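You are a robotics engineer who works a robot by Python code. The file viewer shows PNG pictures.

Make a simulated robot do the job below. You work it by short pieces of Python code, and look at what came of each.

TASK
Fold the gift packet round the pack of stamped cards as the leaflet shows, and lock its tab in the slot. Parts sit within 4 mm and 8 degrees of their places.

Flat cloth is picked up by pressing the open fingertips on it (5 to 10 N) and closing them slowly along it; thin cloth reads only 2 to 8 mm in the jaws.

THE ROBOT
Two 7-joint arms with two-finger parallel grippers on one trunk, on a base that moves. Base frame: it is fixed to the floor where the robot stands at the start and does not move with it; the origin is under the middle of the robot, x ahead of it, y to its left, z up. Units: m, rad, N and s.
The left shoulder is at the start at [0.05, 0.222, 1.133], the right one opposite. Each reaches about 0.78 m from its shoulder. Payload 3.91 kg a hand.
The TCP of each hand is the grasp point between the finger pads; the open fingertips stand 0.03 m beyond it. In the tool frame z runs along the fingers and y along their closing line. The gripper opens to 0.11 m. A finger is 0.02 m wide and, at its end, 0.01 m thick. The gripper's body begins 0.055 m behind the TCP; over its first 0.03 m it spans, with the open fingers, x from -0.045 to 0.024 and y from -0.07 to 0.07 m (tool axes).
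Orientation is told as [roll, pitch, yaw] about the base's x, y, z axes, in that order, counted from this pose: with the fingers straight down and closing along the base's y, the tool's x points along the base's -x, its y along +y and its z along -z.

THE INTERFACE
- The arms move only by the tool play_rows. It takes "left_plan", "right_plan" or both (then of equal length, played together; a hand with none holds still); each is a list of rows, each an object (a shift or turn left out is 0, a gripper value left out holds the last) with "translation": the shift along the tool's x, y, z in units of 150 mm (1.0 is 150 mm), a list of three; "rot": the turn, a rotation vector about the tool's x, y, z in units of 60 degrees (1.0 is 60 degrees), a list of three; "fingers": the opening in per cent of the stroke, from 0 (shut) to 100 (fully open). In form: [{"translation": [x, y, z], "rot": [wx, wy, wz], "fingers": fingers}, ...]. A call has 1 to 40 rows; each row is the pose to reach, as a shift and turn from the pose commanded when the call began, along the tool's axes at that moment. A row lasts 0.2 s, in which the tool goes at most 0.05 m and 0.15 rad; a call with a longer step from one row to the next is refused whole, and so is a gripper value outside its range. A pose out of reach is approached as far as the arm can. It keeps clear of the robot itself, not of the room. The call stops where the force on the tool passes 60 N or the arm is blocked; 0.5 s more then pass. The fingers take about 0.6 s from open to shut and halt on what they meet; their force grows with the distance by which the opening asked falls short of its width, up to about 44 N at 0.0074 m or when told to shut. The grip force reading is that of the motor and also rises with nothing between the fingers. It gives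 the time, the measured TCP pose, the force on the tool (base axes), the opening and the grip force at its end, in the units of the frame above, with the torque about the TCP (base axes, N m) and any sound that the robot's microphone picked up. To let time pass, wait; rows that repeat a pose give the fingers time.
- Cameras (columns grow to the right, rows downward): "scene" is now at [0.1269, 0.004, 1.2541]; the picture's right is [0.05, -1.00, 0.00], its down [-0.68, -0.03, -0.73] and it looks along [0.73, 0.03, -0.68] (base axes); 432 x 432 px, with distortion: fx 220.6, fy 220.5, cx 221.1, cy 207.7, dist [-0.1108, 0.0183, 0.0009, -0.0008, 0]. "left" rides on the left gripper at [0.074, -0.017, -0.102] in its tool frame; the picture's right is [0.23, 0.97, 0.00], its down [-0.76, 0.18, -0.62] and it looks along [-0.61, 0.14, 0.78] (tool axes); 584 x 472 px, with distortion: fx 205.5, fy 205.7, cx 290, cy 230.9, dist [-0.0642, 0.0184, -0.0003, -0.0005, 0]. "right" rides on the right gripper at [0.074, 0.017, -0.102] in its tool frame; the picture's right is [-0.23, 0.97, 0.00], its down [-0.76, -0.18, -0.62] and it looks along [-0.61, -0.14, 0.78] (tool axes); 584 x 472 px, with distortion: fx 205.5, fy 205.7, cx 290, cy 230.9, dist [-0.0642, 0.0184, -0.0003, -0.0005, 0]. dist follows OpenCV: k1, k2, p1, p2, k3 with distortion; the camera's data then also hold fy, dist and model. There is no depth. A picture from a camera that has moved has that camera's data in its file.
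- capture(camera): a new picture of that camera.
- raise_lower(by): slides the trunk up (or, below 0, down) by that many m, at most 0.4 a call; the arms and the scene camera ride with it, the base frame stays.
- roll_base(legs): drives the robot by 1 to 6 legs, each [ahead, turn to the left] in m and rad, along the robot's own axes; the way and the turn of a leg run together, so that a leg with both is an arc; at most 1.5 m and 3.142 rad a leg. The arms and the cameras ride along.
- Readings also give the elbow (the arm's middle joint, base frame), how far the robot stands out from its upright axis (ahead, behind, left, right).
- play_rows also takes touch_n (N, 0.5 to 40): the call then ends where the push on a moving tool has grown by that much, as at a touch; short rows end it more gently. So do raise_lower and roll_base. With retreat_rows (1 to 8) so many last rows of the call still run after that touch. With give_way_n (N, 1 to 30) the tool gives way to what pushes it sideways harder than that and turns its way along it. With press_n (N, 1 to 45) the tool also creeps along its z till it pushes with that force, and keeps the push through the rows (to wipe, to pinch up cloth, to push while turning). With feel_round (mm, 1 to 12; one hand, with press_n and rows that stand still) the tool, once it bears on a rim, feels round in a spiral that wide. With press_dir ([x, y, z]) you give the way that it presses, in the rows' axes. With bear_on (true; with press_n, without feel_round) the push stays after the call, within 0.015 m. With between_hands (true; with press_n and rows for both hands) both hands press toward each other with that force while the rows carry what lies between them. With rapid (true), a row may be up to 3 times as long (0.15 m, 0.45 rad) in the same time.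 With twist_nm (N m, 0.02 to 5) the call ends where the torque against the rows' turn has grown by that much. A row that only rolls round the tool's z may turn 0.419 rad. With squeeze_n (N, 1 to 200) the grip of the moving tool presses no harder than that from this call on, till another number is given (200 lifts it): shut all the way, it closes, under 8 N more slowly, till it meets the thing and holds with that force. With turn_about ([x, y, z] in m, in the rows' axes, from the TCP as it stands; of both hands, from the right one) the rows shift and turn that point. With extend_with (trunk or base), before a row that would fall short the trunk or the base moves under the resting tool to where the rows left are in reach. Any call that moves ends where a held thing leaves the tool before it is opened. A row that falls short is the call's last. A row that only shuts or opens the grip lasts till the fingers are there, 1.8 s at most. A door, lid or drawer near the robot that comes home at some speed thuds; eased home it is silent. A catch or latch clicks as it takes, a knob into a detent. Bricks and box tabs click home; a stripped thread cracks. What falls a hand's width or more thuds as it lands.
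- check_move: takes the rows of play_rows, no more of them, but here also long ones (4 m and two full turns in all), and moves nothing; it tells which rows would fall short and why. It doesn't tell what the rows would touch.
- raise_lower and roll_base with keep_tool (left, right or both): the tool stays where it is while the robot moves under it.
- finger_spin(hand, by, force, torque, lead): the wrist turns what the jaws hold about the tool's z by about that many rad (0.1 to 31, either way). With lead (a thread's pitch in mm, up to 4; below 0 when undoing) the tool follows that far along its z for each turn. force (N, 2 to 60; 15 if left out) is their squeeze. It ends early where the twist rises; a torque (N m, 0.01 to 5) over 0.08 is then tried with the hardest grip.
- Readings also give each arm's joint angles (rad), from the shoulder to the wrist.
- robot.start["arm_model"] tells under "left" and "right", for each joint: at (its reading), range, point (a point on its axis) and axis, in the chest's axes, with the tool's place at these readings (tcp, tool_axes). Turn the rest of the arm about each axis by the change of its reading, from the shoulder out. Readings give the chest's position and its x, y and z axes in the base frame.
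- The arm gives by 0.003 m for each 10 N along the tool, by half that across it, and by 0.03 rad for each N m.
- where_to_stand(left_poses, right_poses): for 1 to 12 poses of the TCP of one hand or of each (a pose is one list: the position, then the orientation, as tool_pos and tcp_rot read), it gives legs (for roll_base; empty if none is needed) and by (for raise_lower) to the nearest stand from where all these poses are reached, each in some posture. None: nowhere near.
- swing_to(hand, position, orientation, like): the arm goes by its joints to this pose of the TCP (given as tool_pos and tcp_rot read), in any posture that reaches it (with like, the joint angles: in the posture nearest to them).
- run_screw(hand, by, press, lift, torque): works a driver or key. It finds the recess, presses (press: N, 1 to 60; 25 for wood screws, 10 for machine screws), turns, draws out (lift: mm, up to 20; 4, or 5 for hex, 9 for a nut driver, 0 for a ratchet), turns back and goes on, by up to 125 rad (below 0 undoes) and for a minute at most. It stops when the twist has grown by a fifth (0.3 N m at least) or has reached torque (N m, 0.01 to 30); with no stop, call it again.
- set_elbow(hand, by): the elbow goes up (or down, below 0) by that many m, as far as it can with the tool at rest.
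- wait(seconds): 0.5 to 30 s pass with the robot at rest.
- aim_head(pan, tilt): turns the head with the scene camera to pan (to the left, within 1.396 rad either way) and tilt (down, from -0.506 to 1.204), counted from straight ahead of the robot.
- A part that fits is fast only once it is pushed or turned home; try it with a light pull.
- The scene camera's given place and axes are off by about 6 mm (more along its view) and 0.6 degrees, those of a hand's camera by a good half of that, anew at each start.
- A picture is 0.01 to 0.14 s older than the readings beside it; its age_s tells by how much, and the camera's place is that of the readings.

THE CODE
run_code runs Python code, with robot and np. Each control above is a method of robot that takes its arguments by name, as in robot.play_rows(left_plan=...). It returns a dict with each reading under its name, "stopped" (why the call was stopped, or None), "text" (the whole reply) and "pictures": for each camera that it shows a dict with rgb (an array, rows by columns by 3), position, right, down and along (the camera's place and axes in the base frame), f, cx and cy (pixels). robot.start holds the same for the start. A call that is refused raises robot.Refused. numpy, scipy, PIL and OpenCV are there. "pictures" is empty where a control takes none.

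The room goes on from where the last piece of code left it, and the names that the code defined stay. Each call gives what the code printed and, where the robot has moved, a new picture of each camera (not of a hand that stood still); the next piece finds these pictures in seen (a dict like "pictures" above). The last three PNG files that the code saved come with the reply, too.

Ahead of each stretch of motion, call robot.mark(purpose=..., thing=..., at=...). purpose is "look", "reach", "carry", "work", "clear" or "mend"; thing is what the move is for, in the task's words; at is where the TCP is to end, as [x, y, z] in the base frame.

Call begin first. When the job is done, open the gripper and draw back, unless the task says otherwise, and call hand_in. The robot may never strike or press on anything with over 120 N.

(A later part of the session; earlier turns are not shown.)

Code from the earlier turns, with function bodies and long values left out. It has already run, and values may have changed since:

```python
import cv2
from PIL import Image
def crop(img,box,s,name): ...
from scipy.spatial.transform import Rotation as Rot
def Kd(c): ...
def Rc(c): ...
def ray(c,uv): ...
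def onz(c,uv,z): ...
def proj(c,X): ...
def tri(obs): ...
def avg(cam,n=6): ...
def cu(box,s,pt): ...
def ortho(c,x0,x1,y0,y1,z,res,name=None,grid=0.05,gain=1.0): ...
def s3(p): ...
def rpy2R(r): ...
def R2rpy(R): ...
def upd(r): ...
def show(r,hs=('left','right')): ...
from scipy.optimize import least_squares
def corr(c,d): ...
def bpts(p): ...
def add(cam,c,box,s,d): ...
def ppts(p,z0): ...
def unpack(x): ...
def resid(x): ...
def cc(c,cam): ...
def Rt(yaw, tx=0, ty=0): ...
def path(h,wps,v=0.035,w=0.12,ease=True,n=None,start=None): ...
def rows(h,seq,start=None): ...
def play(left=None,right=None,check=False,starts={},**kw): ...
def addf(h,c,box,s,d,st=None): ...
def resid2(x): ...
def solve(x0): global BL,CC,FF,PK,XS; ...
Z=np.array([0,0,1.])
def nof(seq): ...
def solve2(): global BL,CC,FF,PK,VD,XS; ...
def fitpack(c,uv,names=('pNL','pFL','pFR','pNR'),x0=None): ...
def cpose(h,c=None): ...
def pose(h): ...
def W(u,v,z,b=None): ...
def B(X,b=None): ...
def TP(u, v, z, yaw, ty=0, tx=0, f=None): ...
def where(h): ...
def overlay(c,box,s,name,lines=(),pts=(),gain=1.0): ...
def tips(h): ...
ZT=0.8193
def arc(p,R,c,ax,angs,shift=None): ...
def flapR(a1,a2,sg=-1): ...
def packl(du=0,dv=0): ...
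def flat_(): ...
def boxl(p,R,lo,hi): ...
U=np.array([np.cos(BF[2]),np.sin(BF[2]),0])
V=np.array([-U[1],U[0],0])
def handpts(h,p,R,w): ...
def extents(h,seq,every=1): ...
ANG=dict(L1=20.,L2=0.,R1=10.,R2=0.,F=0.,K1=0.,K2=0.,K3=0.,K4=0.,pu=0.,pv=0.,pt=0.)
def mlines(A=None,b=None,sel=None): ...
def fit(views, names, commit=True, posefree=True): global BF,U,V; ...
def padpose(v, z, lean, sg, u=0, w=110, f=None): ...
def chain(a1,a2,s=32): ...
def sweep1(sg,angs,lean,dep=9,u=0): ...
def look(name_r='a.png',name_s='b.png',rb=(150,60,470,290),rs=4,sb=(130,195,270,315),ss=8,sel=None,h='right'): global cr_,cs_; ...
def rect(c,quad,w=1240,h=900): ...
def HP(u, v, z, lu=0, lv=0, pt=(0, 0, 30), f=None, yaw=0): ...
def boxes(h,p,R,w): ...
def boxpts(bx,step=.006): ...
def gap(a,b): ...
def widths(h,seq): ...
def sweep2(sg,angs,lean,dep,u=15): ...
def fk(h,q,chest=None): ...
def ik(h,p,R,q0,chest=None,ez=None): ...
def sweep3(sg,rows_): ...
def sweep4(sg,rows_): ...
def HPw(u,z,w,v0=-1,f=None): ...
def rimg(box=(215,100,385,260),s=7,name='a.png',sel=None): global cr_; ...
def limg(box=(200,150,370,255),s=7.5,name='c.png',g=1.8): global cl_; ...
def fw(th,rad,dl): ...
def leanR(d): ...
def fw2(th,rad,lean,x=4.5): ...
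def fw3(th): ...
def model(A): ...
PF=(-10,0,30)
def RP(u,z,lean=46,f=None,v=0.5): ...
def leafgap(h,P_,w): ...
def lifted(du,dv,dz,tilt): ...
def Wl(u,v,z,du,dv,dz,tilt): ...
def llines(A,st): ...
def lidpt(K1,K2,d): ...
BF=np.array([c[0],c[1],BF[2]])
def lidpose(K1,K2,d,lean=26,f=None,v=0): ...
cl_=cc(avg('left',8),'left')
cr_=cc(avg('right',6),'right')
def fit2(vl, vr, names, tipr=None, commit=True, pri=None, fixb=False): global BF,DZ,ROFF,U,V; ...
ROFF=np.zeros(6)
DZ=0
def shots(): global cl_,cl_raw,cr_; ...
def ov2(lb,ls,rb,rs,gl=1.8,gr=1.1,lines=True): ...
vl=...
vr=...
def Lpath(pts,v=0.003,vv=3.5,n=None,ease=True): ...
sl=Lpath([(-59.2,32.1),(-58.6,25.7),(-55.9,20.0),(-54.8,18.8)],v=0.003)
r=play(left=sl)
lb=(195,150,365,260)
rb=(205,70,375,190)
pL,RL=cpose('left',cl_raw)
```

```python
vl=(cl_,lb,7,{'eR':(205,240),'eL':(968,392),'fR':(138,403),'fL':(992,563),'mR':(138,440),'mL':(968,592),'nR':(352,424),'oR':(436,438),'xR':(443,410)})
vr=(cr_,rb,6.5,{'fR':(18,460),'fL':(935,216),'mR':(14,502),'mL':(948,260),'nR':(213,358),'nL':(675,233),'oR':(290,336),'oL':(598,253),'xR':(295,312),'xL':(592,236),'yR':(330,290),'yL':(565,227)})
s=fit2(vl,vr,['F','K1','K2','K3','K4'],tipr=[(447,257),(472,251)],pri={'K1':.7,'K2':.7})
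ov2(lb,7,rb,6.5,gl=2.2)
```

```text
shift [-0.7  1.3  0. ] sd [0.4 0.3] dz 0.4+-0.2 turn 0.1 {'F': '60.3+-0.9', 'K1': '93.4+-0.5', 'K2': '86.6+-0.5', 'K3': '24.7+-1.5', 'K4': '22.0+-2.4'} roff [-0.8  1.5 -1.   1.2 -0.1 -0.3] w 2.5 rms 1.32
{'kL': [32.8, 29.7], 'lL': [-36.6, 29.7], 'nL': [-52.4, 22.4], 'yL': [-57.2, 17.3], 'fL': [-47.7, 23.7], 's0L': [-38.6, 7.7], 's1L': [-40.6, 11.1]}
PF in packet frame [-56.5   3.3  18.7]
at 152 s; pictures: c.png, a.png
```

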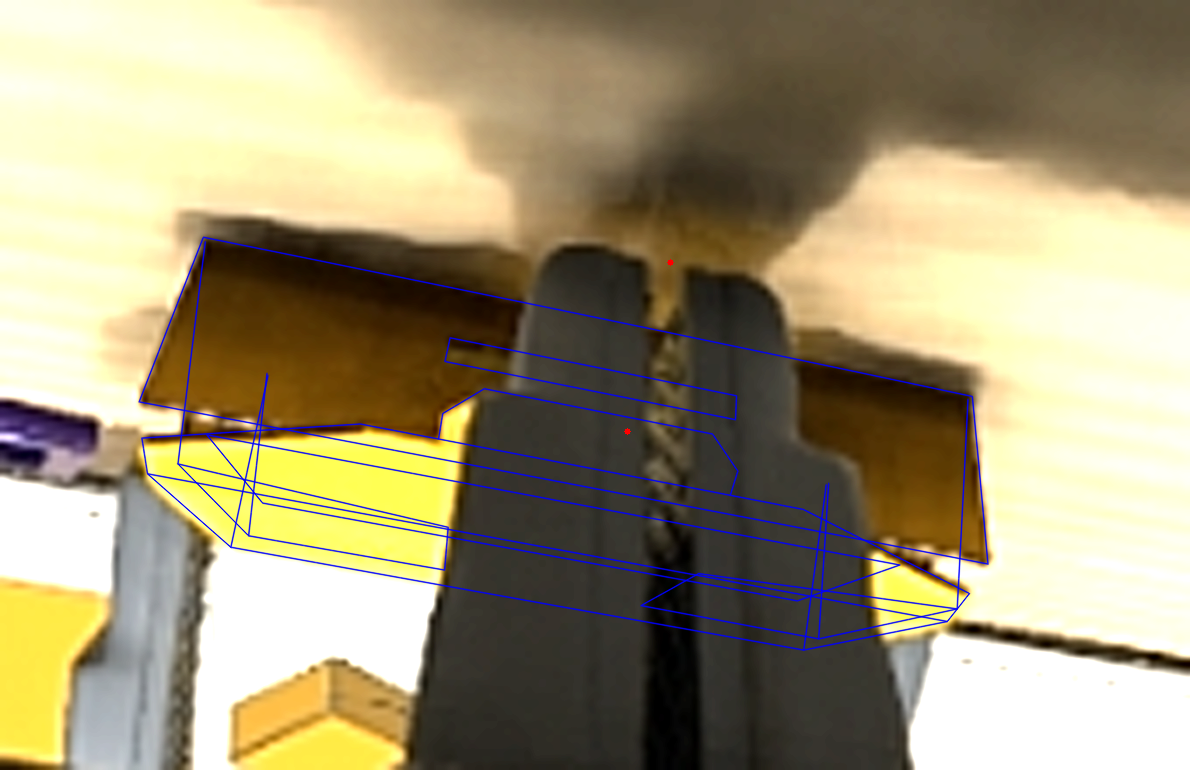

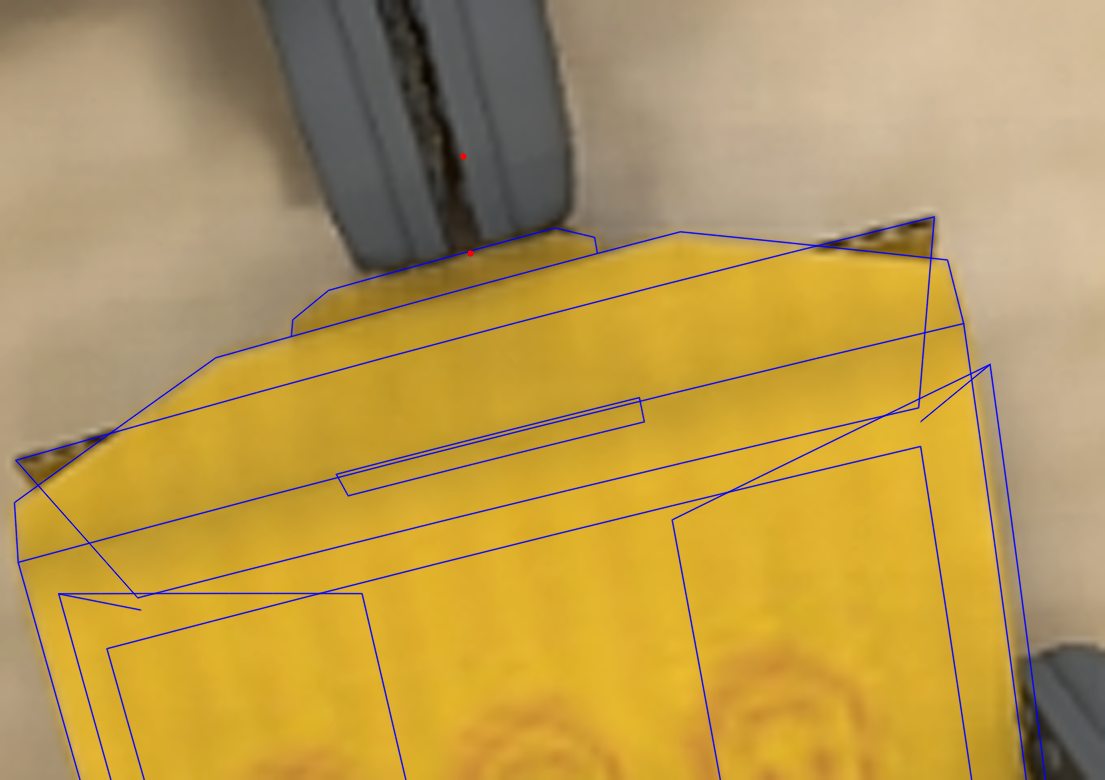

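```python
sl=Lpath([(-54.6,18.7),(-52.4,18.1),(-50.6,18.4)],v=0.0015,n=5)
r=play(left=sl)
shots();ANG.update(K3=23,K4=90)
ov2(lb,7,rb,6.5,gl=2.2)
pL,RL=cpose('left',cl_raw);print(B(pL+RL@np.array(PF)/1e3)[0]-[0,0,DZ])
```

```text
t 152.9 stopped: None
left [0.565, 0.1604, 0.8518] [0.006, -0.786, -0.31] F [-1.5, 0.2, -0.5] M [-0.05, 0.04, 0.01] w 0.0024 g 0.1 el [0.3332, 0.467, 1.0314] q [1.487, 0.613, -1.773, 2.274, -2.524, 1.047, -1.925]
  > left joints allow a turn about the tool's z of: [2.094, -5.934]
[-48.4092   2.0001  16.7309]
at 153 s; pictures: scene, left, c.png, a.png
```

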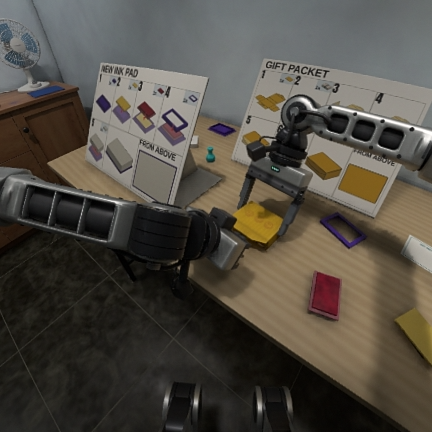

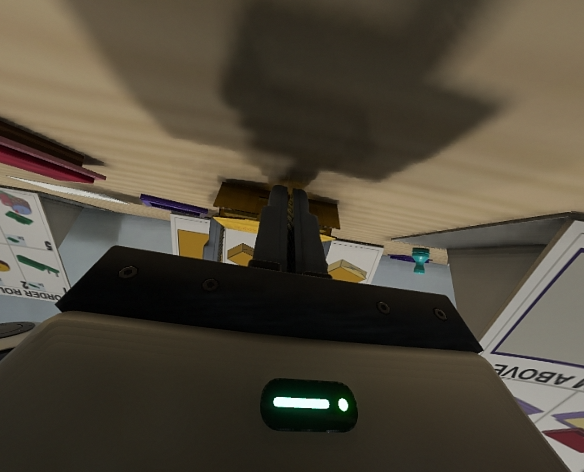

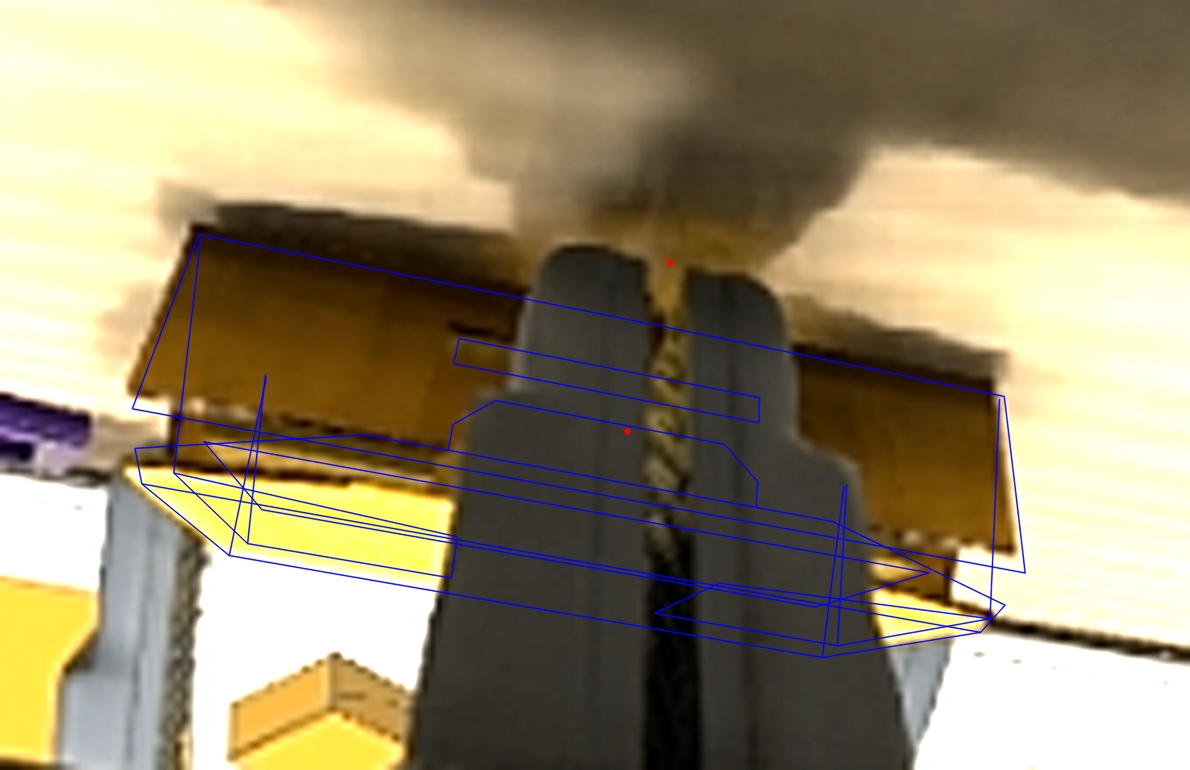

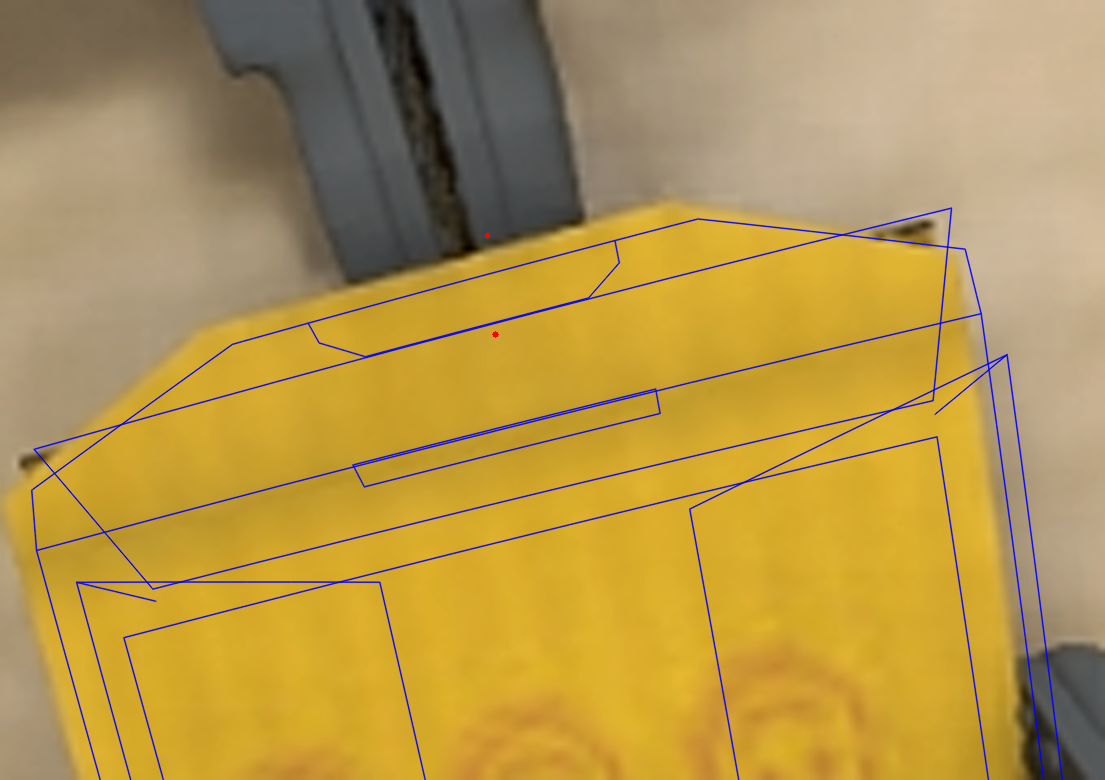

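```python
vl=(cl_,lb,7,{'eR':(194,227),'eL':(996,378),'fR':(127,393),'fL':(1017,551),'mR':(122,461),'mL':(1000,621),'s0R':(450,325),'s1R':(446,352)})
vr=(cr_,rb,6.5,{'fR':(20,461),'fL':(932,224),'mR':(2,500),'mL':(955,250),'nR':(197,331),'nL':(672,200)})
ANG['K3']=2
s=fit2(vl,vr,['F','K1','K2','K3'],pri={'K1':.5,'K2':.5})
cl8=cc(avg('left',14),'left')
zb=(235,195,280,235)
im=cl8['rgb'][zb[1]:zb[3],zb[0]:zb[2]].astype(float);im=255*(np.clip(im/170,0,1))**0.6
Image.fromarray(cv2.resize(im.astype(np.uint8),None,fx=22,fy=22,interpolation=cv2.INTER_CUBIC)).save('b.png')
ov2(lb,7,rb,6.5,gl=2.2)
```

```text
shift [ 0.8 -0.5  0. ] sd [0.5 0.4] dz -1.1+-0.2 turn 0.8 {'F': '59.2+-0.8', 'K1': '93.3+-0.4', 'K2': '86.1+-0.5', 'K3': '4.0+-3.4'} roff [-0.6  0.5  0.5 -0.3 -0.  -1.3] w 4.0 rms 0.94
{'kL': [32.8, 29.8], 'lL': [-36.6, 30.4], 'nL': [-53.9, 29.4], 'yL': [-53.4, 22.3], 'fL': [-48.2, 23.4], 's0L': [-38.7, 7.6], 's1L': [-40.7, 11.0]}
PF in packet frame [-49.2   3.2  18.2]
at 153 s; pictures: b.png, c.png, a.png
```

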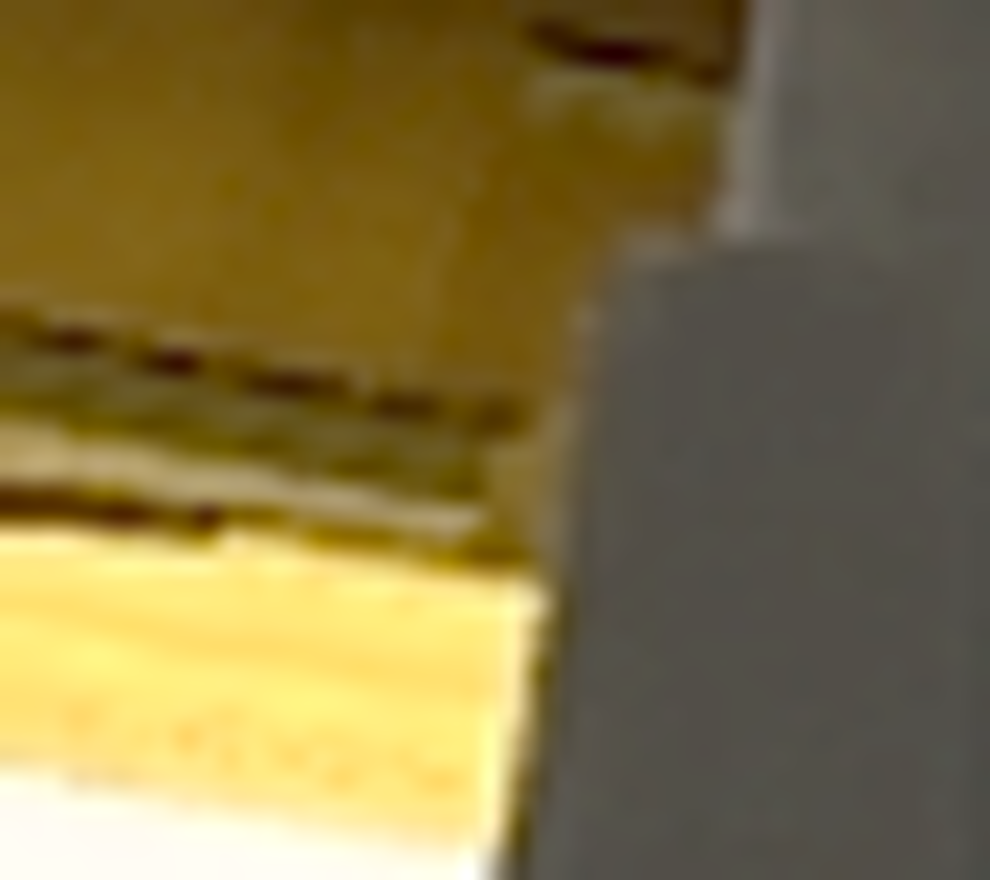

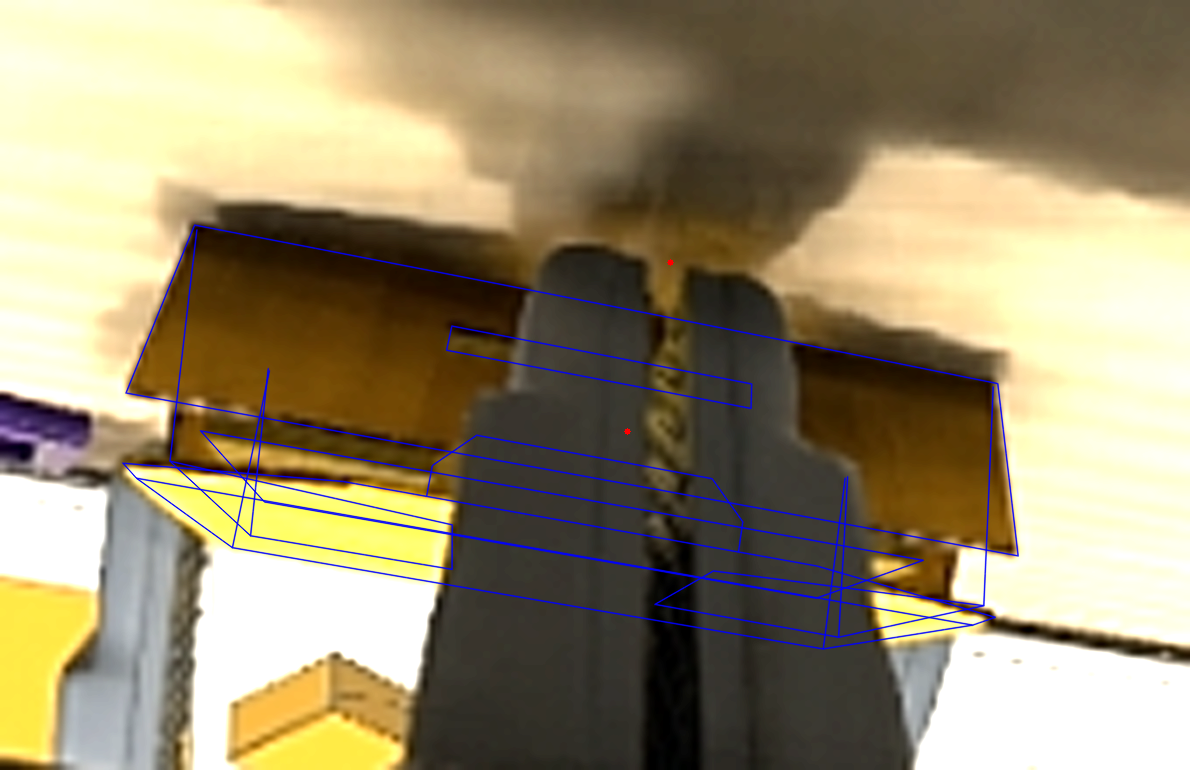

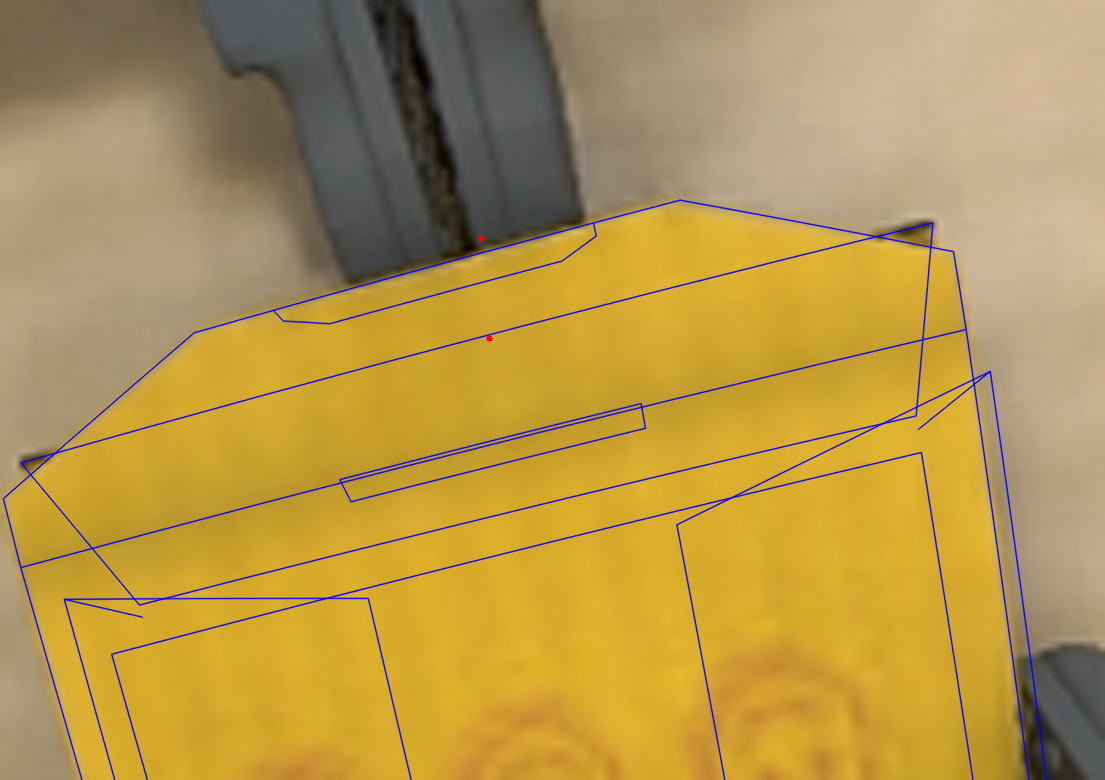

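```python
sl=Lpath([(-44.6,18.9)],v=0.0015,n=4,vv=3.2)
r=play(left=sl)
shots();ANG.update(K3=3,K4=125,F=62)
ov2(lb,7,rb,6.5,gl=2.2,lines=False)
pL,RL=cpose('left',cl_raw);print(B(pL+RL@np.array(PF)/1e3)[0]-[0,0,DZ])
def zoomL(zb,s,name='b.png',n=12):
    c=avg('left',n);im=c['rgb'][zb[1]:zb[3],zb[0]:zb[2]].astype(float);im=255*(np.clip(im/170,0,1))**0.6
    Image.fromarray(cv2.resize(im.astype(np.uint8),None,fx=s,fy=s,interpolation=cv2.INTER_CUBIC)).save(name)
zoomL((230,195,275,235),22)
```

```text
t 154.4 stopped: None
left [0.5698, 0.159, 0.8512] [-0.005, -0.792, -0.287] F [-1.9, 1.5, -0.4] M [0.01, -0.01, 0.01] w 0.0024 g 0.1 el [0.3385, 0.4644, 1.0355] q [1.501, 0.595, -1.784, 2.26, -2.529, 1.045, -1.892]
  > left joints allow a turn about the tool's z of: [2.094, -5.934]
[-44.1876   3.9557  18.4418]
at 154 s; pictures: scene, left, c.png, a.png, b.png
```

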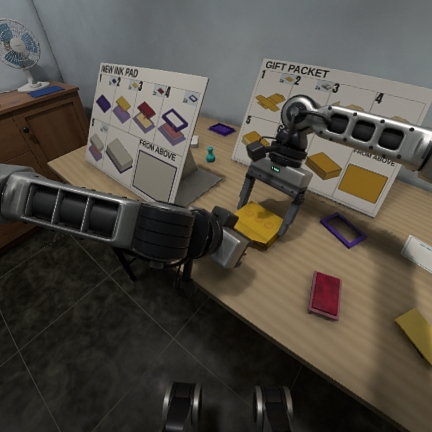

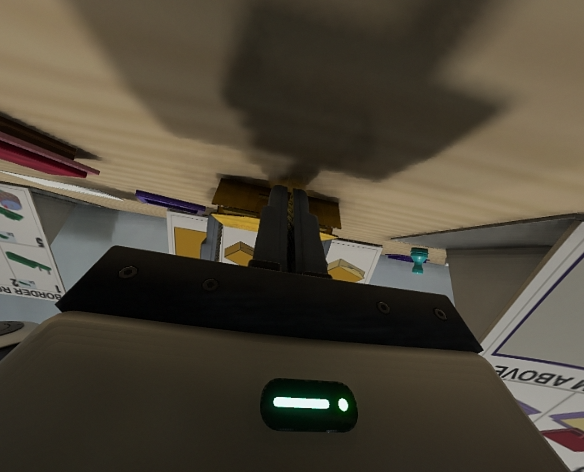

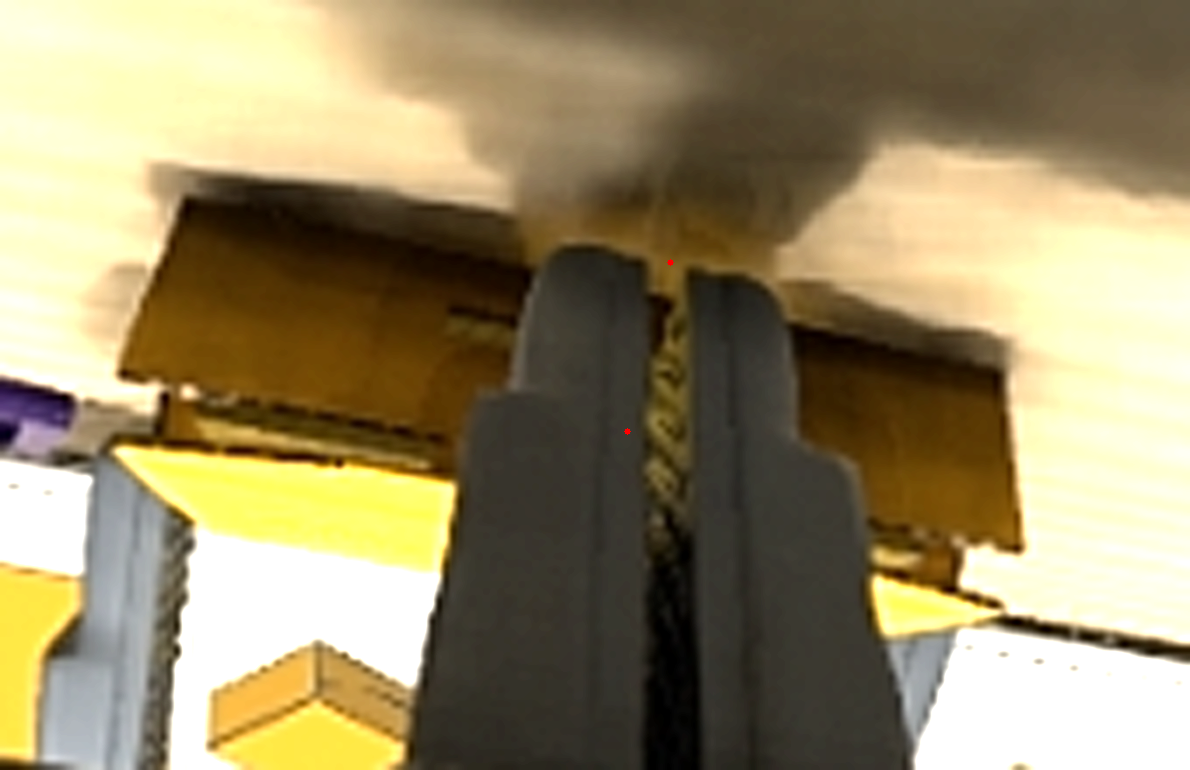

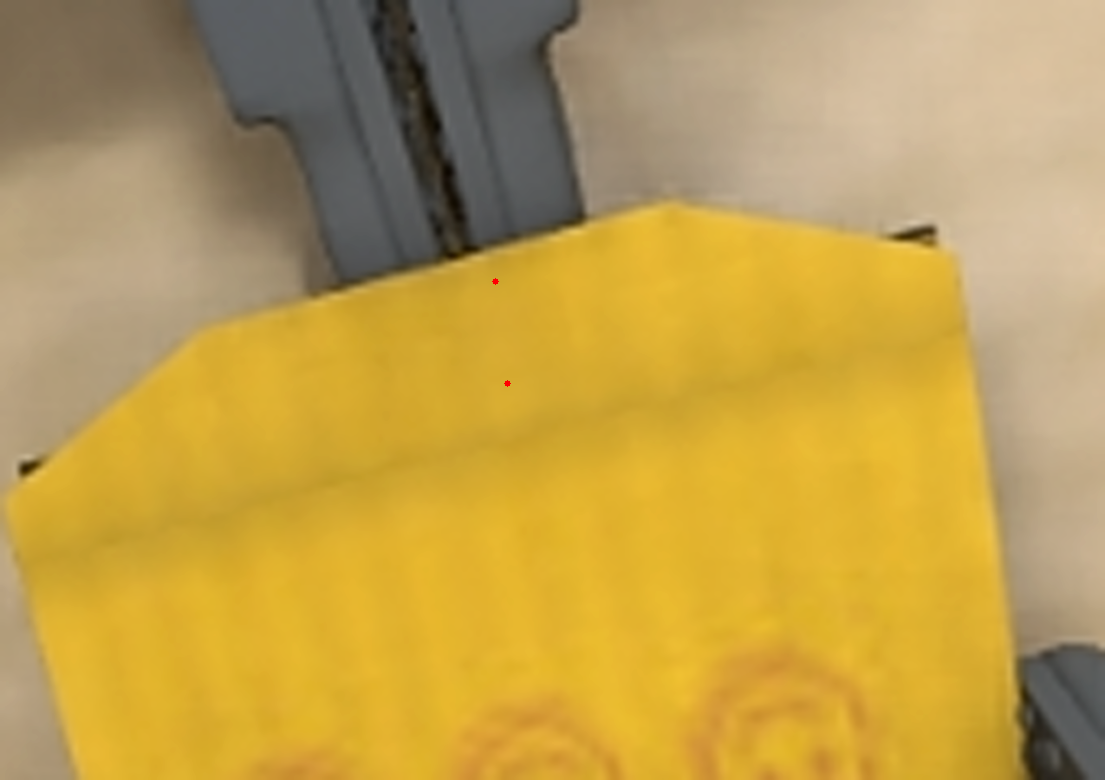

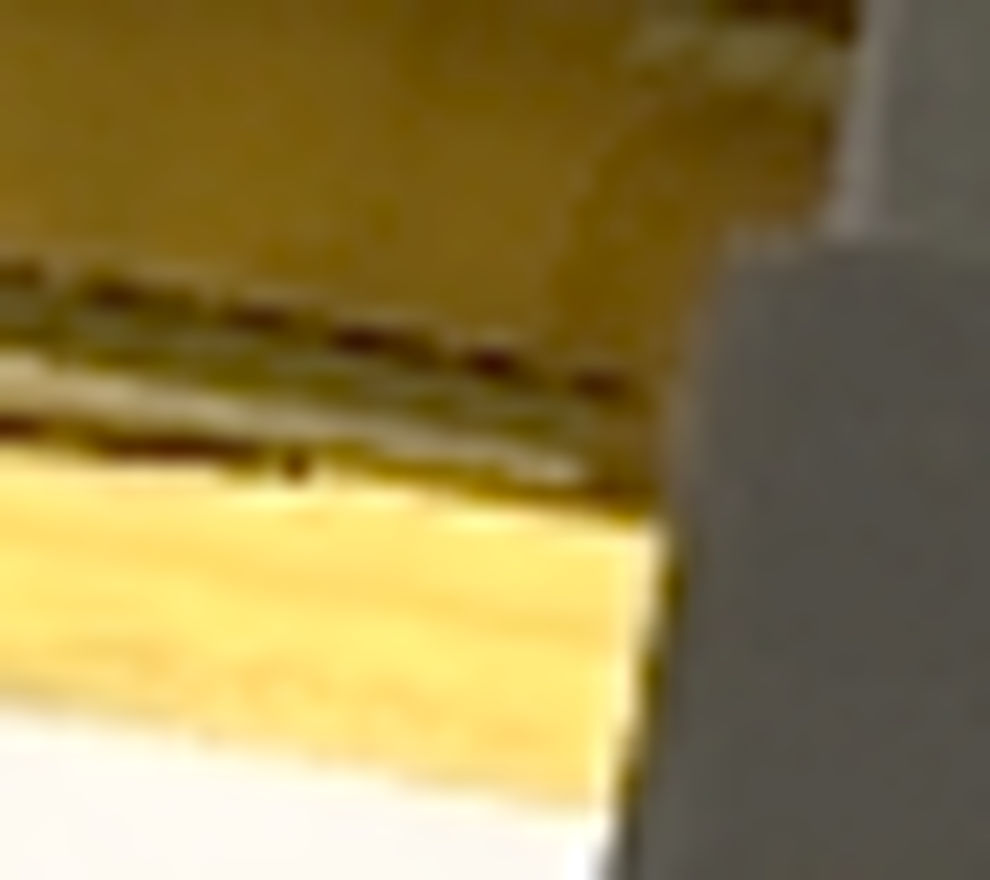

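```python
vl=(cl_,lb,7,{'eR':(184,198),'eL':(1003,370),'fR':(117,375),'fL':(1023,550),'mR':(108,442),'mL':(1004,610),'nR':(345,463),'s0R':(450,308),'s1R':(446,331)})
vr=(cr_,rb,6.5,{'fR':(20,467),'fL':(934,228),'mR':(3,500),'mL':(956,252),'nR':(200,330),'nL':(672,201)})
s=fit2(vl,vr,['F','K1','K2','K3'],pri={'K1':.5,'K2':.5})
pL,RL=cpose('left',cl_raw);P=B(pL+RL@np.array(PF)/1e3)[0]-[0,0,DZ];n=RL@np.array([-1.,0,0]);n2=np.array([n@U,n[2]])
for k4 in(110,115,120,125,130,135):
    D=model(dict(ANG,K4=k4));y=np.array(D['yL'])[[0,2]];print(k4,((y-P[[0,2]])@n2-.45).round(2))
D=model(ANG);print('knuckle',((np.array(D['nL'])[[0,2]]-P[[0,2]])@n2-.45).round(2))
```

```text
shift [0.9 0.1 0. ] sd [0.4 0.2] dz -1.6+-0.2 turn -0.8 {'F': '60.7+-0.6', 'K1': '93.3+-0.3', 'K2': '86.1+-0.4', 'K3': '4.9+-1.7'} roff [-1.4  0.5  0.5 -0.2  0.1 -0. ] w 4.0 rms 0.82
{'kL': [32.8, 29.8], 'lL': [-36.6, 30.5], 'nL': [-53.9, 29.2], 'yL': [-49.4, 23.7], 'fL': [-47.6, 23.8], 's0L': [-38.6, 7.7], 's1L': [-40.5, 11.1]}
PF in packet frame [-45.2   3.3  19. ]
110 -1.83
115 -1.24
120 -0.64
125 -0.03
130 0.59
135 1.21
knuckle 0.71
at 154 s; pictures: none, as the robot has not moved
```

```python
def Rseq(dpsis):
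    p,R=pose('right');c=W(32.8,0,29.8);out=[]
    for d in dpsis:
        Q=Rot.from_rotvec(V*d/69.4).as_matrix();out.append((c+Q@(p-c),Q@R,None))
    return out
pts=[(-54,5,19.8,-44),(-59.5,9,25,-42),(-59.5,14,35,-40),(-55.5,17,40.5,-38),(-51.5,18,38.5,-38),(-50.7,18,32.2,-38),(-48.5,18,27.2,-38)]
sl=nof(path('left',[HP(u,v,z+DZ,l,0,PF) for u,v,z,l in pts],v=0.0048))
n=len(sl);dl=np.interp(np.arange(n),[0,1,5,n-1],[0,0,3.9,4.3])
for (p,R,f),d in zip(sl,dl):print((B(p+R@np.array(PF)/1e3)[0]-[0,0,DZ]).round(1),round(d,1))
sr=Rseq(dl);play(left=sl,right=sr,check=True)
print(gap((sl[-1][0],sl[-1][1],.002),(sr[-1][0],sr[-1][1],.095)))
robot.mark(purpose='work',thing='front flap of the gift packet lid',at=[float(x) for x in sl[-1][0]])
r=play(left=sl,right=sr);LIFT=4.3
shots();ANG.update(K2=83,K3=36,K4=91,F=59.5)
lb=(180,140,350,250);rb=(200,70,375,200)
ov2(lb,7,rb,6.3,gl=2.2,lines=False)
```

```text
[-47.    3.5  18.9] 0.0
[-50.6   4.   19.1] 0.0
[-54.4   5.2  19.9] 1.0
[-57.7   7.2  22.2] 2.0
[-59.6   9.3  25.4] 2.9
[-60.   11.3  29.1] 3.9
[-59.8  13.1  33. ] 4.0
[-59.   14.7  36.6] 4.0
[-56.8  16.4  40.1] 4.0
[-53.   17.7  39.7] 4.1
[-51.1  18.   36.5] 4.1
[-50.6  18.   31.7] 4.2
[-49.3  18.   28.6] 4.2
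[-48.5  18.   27.2] 4.3
every row is in reach
(44, 0)
t 157.5 stopped: None
left [0.5723, 0.1749, 0.8645] [-0.002, -0.664, -0.302] F [-2.7, 0.1, 2.4] M [-0.01, 0.02, 0.01] w 0.0024 g 0.0 el [0.3336, 0.4649, 1.0607] q [1.606, 0.606, -1.77, 2.206, -2.243, 1.033, -2.044]
right [0.6549, 0.1298, 0.8692] [0.0, 0.476, -0.305] F [2.0, -0.5, -1.7] M [-0.05, -0.19, -0.04] w 0.095 g 11.6 el [0.6428, -0.1709, 1.0474] q [1.525, 0.429, -1.562, 1.314, -1.133, 1.539, -1.548]
  > left joints allow a turn about the tool's z of: [1.92, -6.109]
  > right joints allow a turn about the tool's z of: [5.061, -1.396]
at 158 s; pictures: scene, right, left, c.png, a.png
```

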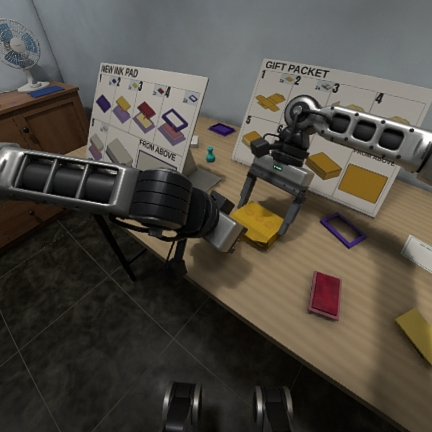

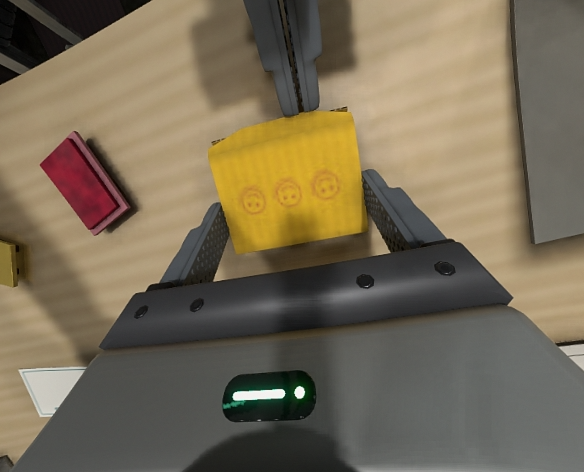

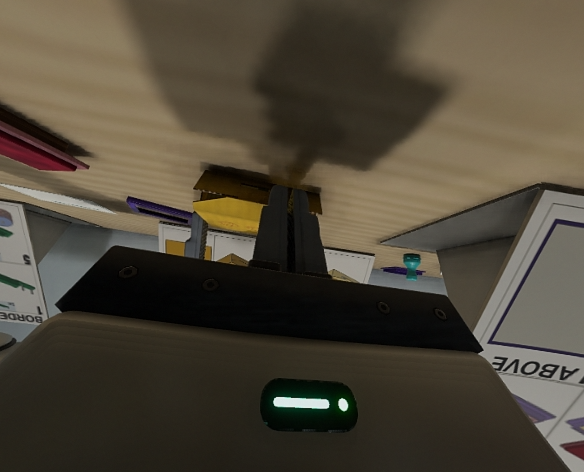

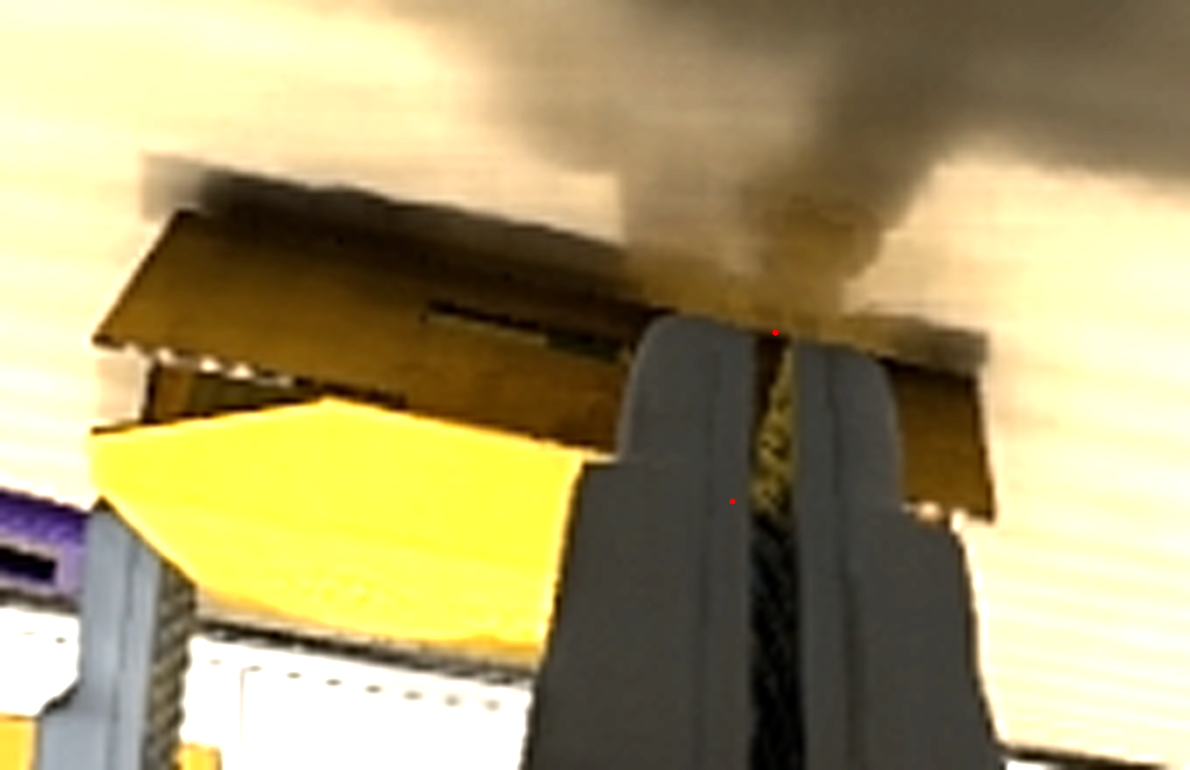

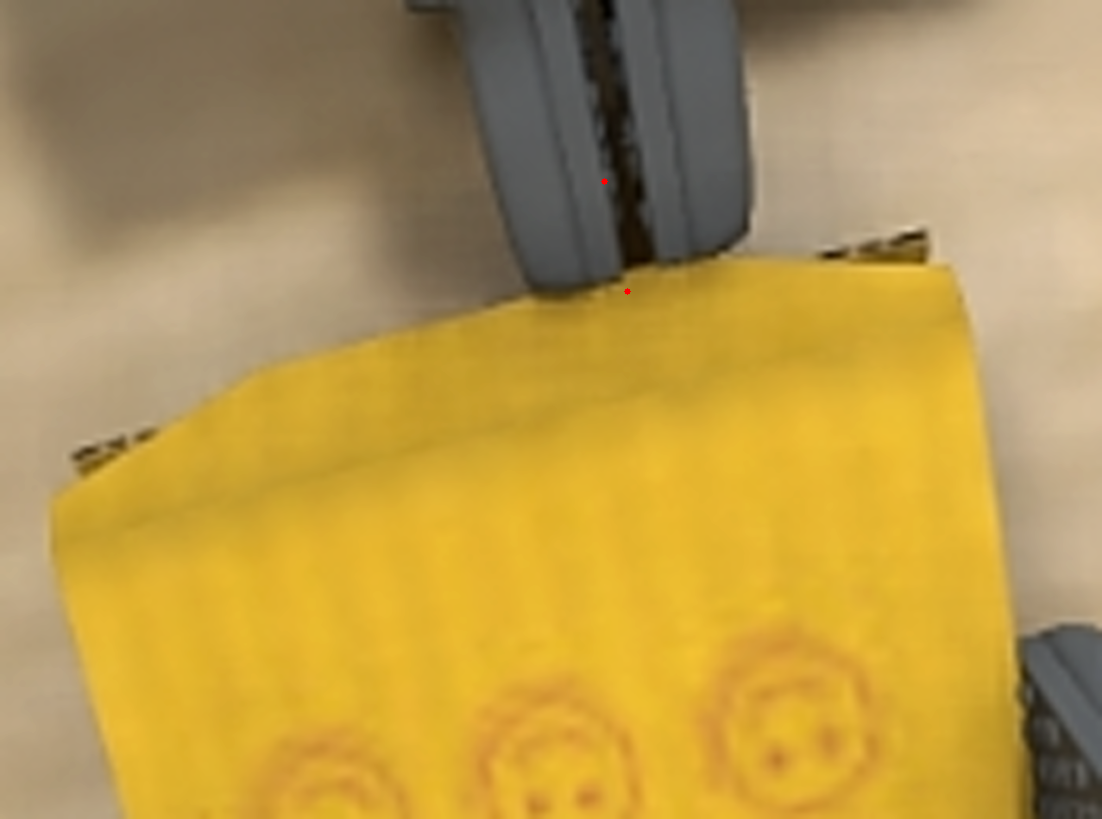

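```python
vl=(cl_,lb,7,{'eR':(177,211),'eL':(975,375),'fR':(92,342),'fL':(996,522),'mR':(91,433),'nR':(328,397),'s0R':(430,303),'s1R':(422,321)})
vr=(cr_,rb,6.3,{'fR':(73,458),'fL':(925,232),'mR':(51,499),'mL':(950,267),'nR':(260,373),'nL':(725,256),'lR':(52,545),'lL':(968,318)})
s=fit2(vl,vr,['F','K1','K2','K3'],tipr=[(623,278),(655,268)],pri={'K1':1})
ov2(lb,7,rb,6.3,gl=2.2)
zoomL((222,175,277,215),20,n=16)
```

```text
shift [ 0.1 -1.3  0. ] sd [0.3 0.2] dz -1.4+-0.2 turn -0.6 {'F': '59.5+-0.8', 'K1': '92.8+-0.6', 'K2': '82.9+-0.7', 'K3': '37.6+-1.3'} roff [-2.3  3.1 -0.7  0.1  0.   0.4] w 3.6 rms 2.00
{'kL': [33.1, 29.8], 'lL': [-36.1, 35.0], 'nL': [-50.6, 25.5], 'yL': [-46.6, 19.7], 'fL': [-48.1, 23.5], 's0L': [-38.7, 7.6], 's1L': [-40.7, 11.0]}
PF in packet frame [-49.6  18.6  27.7]
at 158 s; pictures: c.png, a.png, b.png
```

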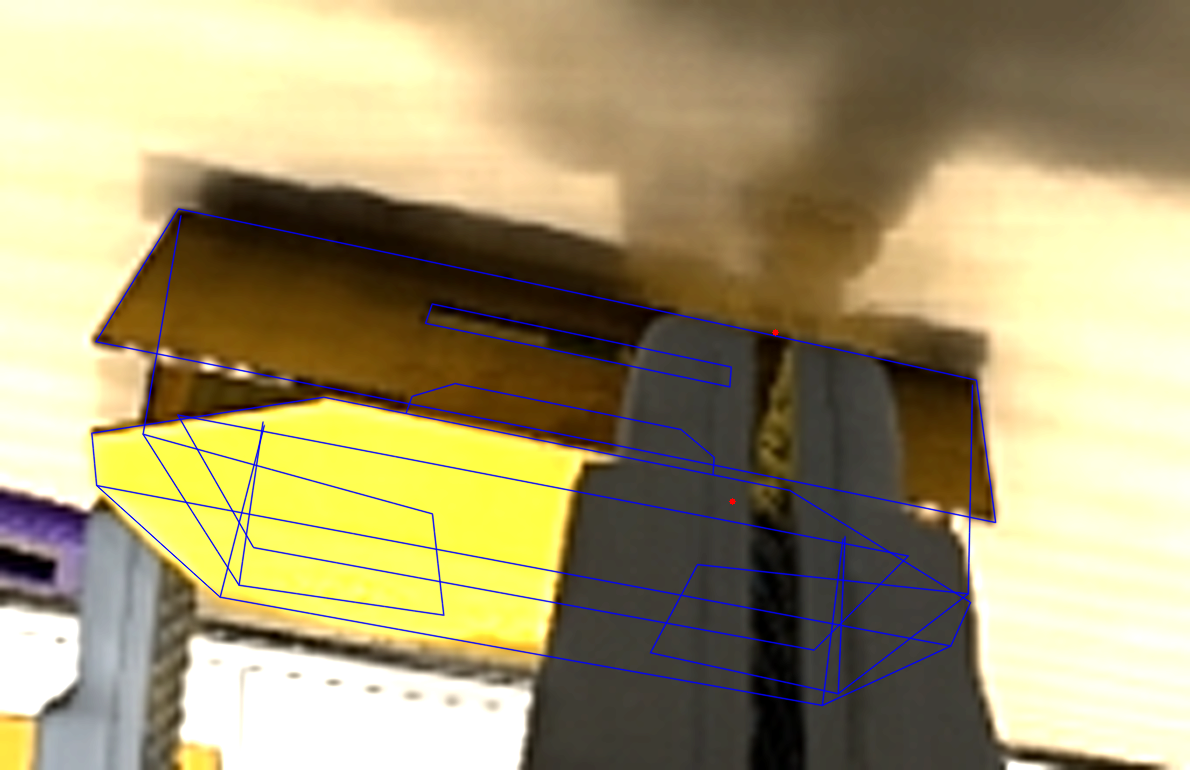

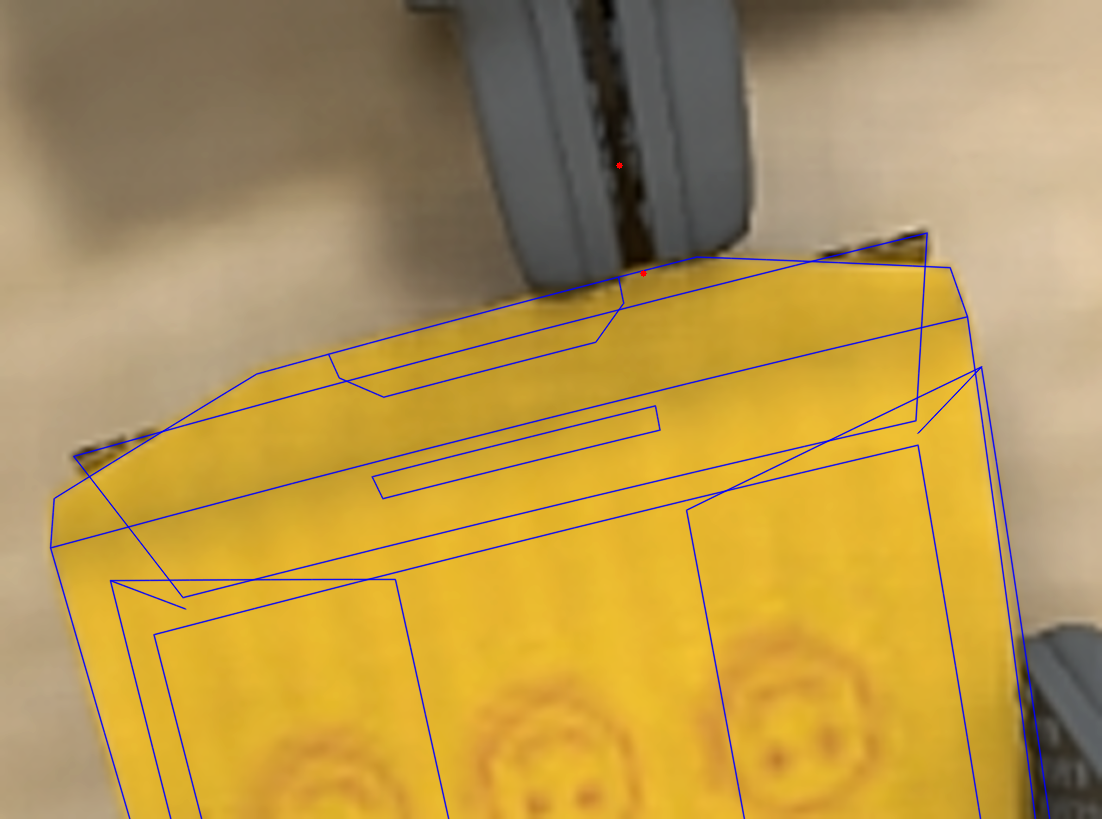

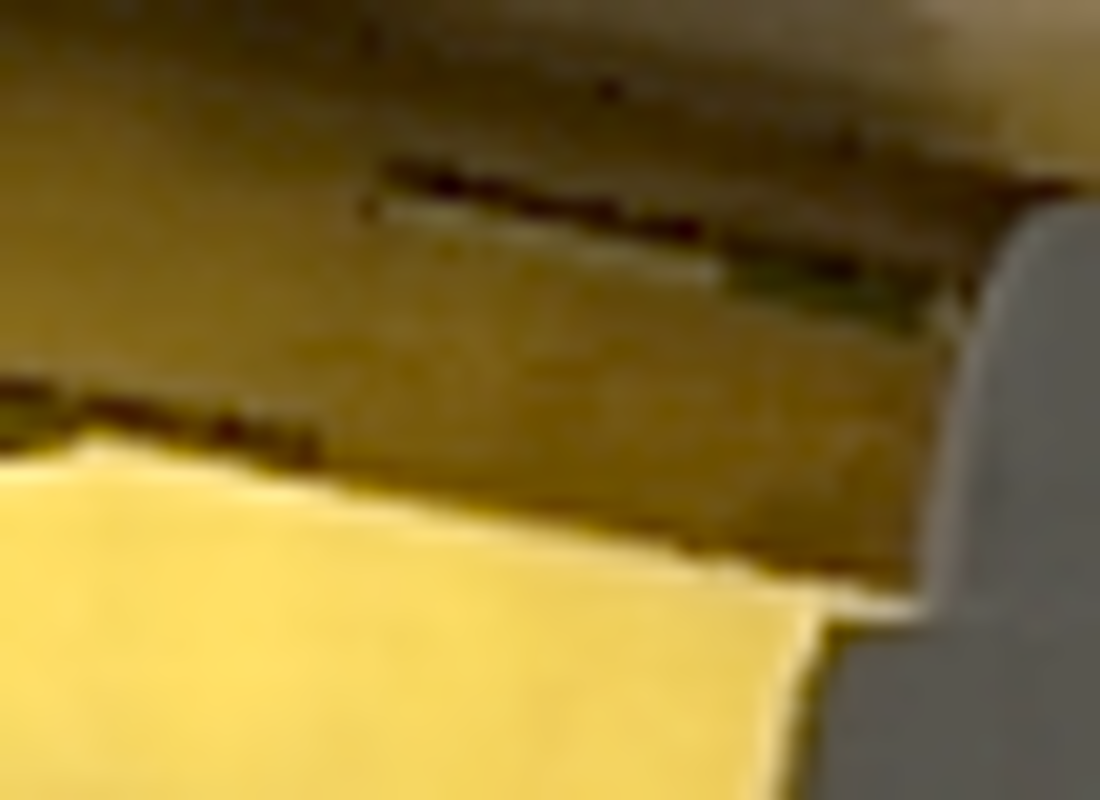

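```python
pts=[(-47.0,27.3),(-45.0,26.4),(-43.4,24.6)]
sl=nof(path('left',[HP(u,18.3,z+DZ,-38,0,PF) for u,z in pts],v=0.0015,n=7))
us=[B(p+R@np.array(PF)/1e3)[0][0] for p,R,f in sl]
dl=np.interp(us,[-49.6,-47,-45,-43.4],[0,1.6,2.3,1.6]);print(np.round(us,1),dl.round(1))
robot.mark(purpose='work',thing='front flap of the gift packet lid',at=[float(x) for x in sl[-1][0]])
r=play(left=sl,right=Rseq(dl));LIFT+=dl[-1]
shots();ANG.update(K2=81.7,K3=68,K4=86,F=78)
ov2(lb,7,rb,6.3,gl=2.2,lines=False);zoomL((220,170,275,212),20,n=12)
```

```text
[-49.1 -48.  -46.7 -45.4 -44.3 -43.7 -43.4] [0.3 1.  1.7 2.2 2.  1.7 1.6]
t 159.6 stopped: None
left [0.5768, 0.1739, 0.864] [0.0, -0.662, -0.307] F [-7.1, 4.9, 5.5] M [0.03, 0.02, 0.08] w 0.0024 g 0.0 el [0.3406, 0.4672, 1.0613] q [1.602, 0.593, -1.772, 2.187, -2.238, 1.026, -2.058]
right [0.6554, 0.1289, 0.8709] [-0.002, 0.497, -0.306] F [5.3, -2.8, 0.8] M [-0.02, -0.1, 0.0] w 0.095 g 11.9 el [0.641, -0.1668, 1.044] q [1.518, 0.428, -1.553, 1.292, -1.117, 1.55, -1.566]
  > left joints allow a turn about the tool's z of: [1.92, -6.109]
  > right joints allow a turn about the tool's z of: [5.061, -1.396]
at 160 s; pictures: scene, left, c.png, a.png, b.png
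```

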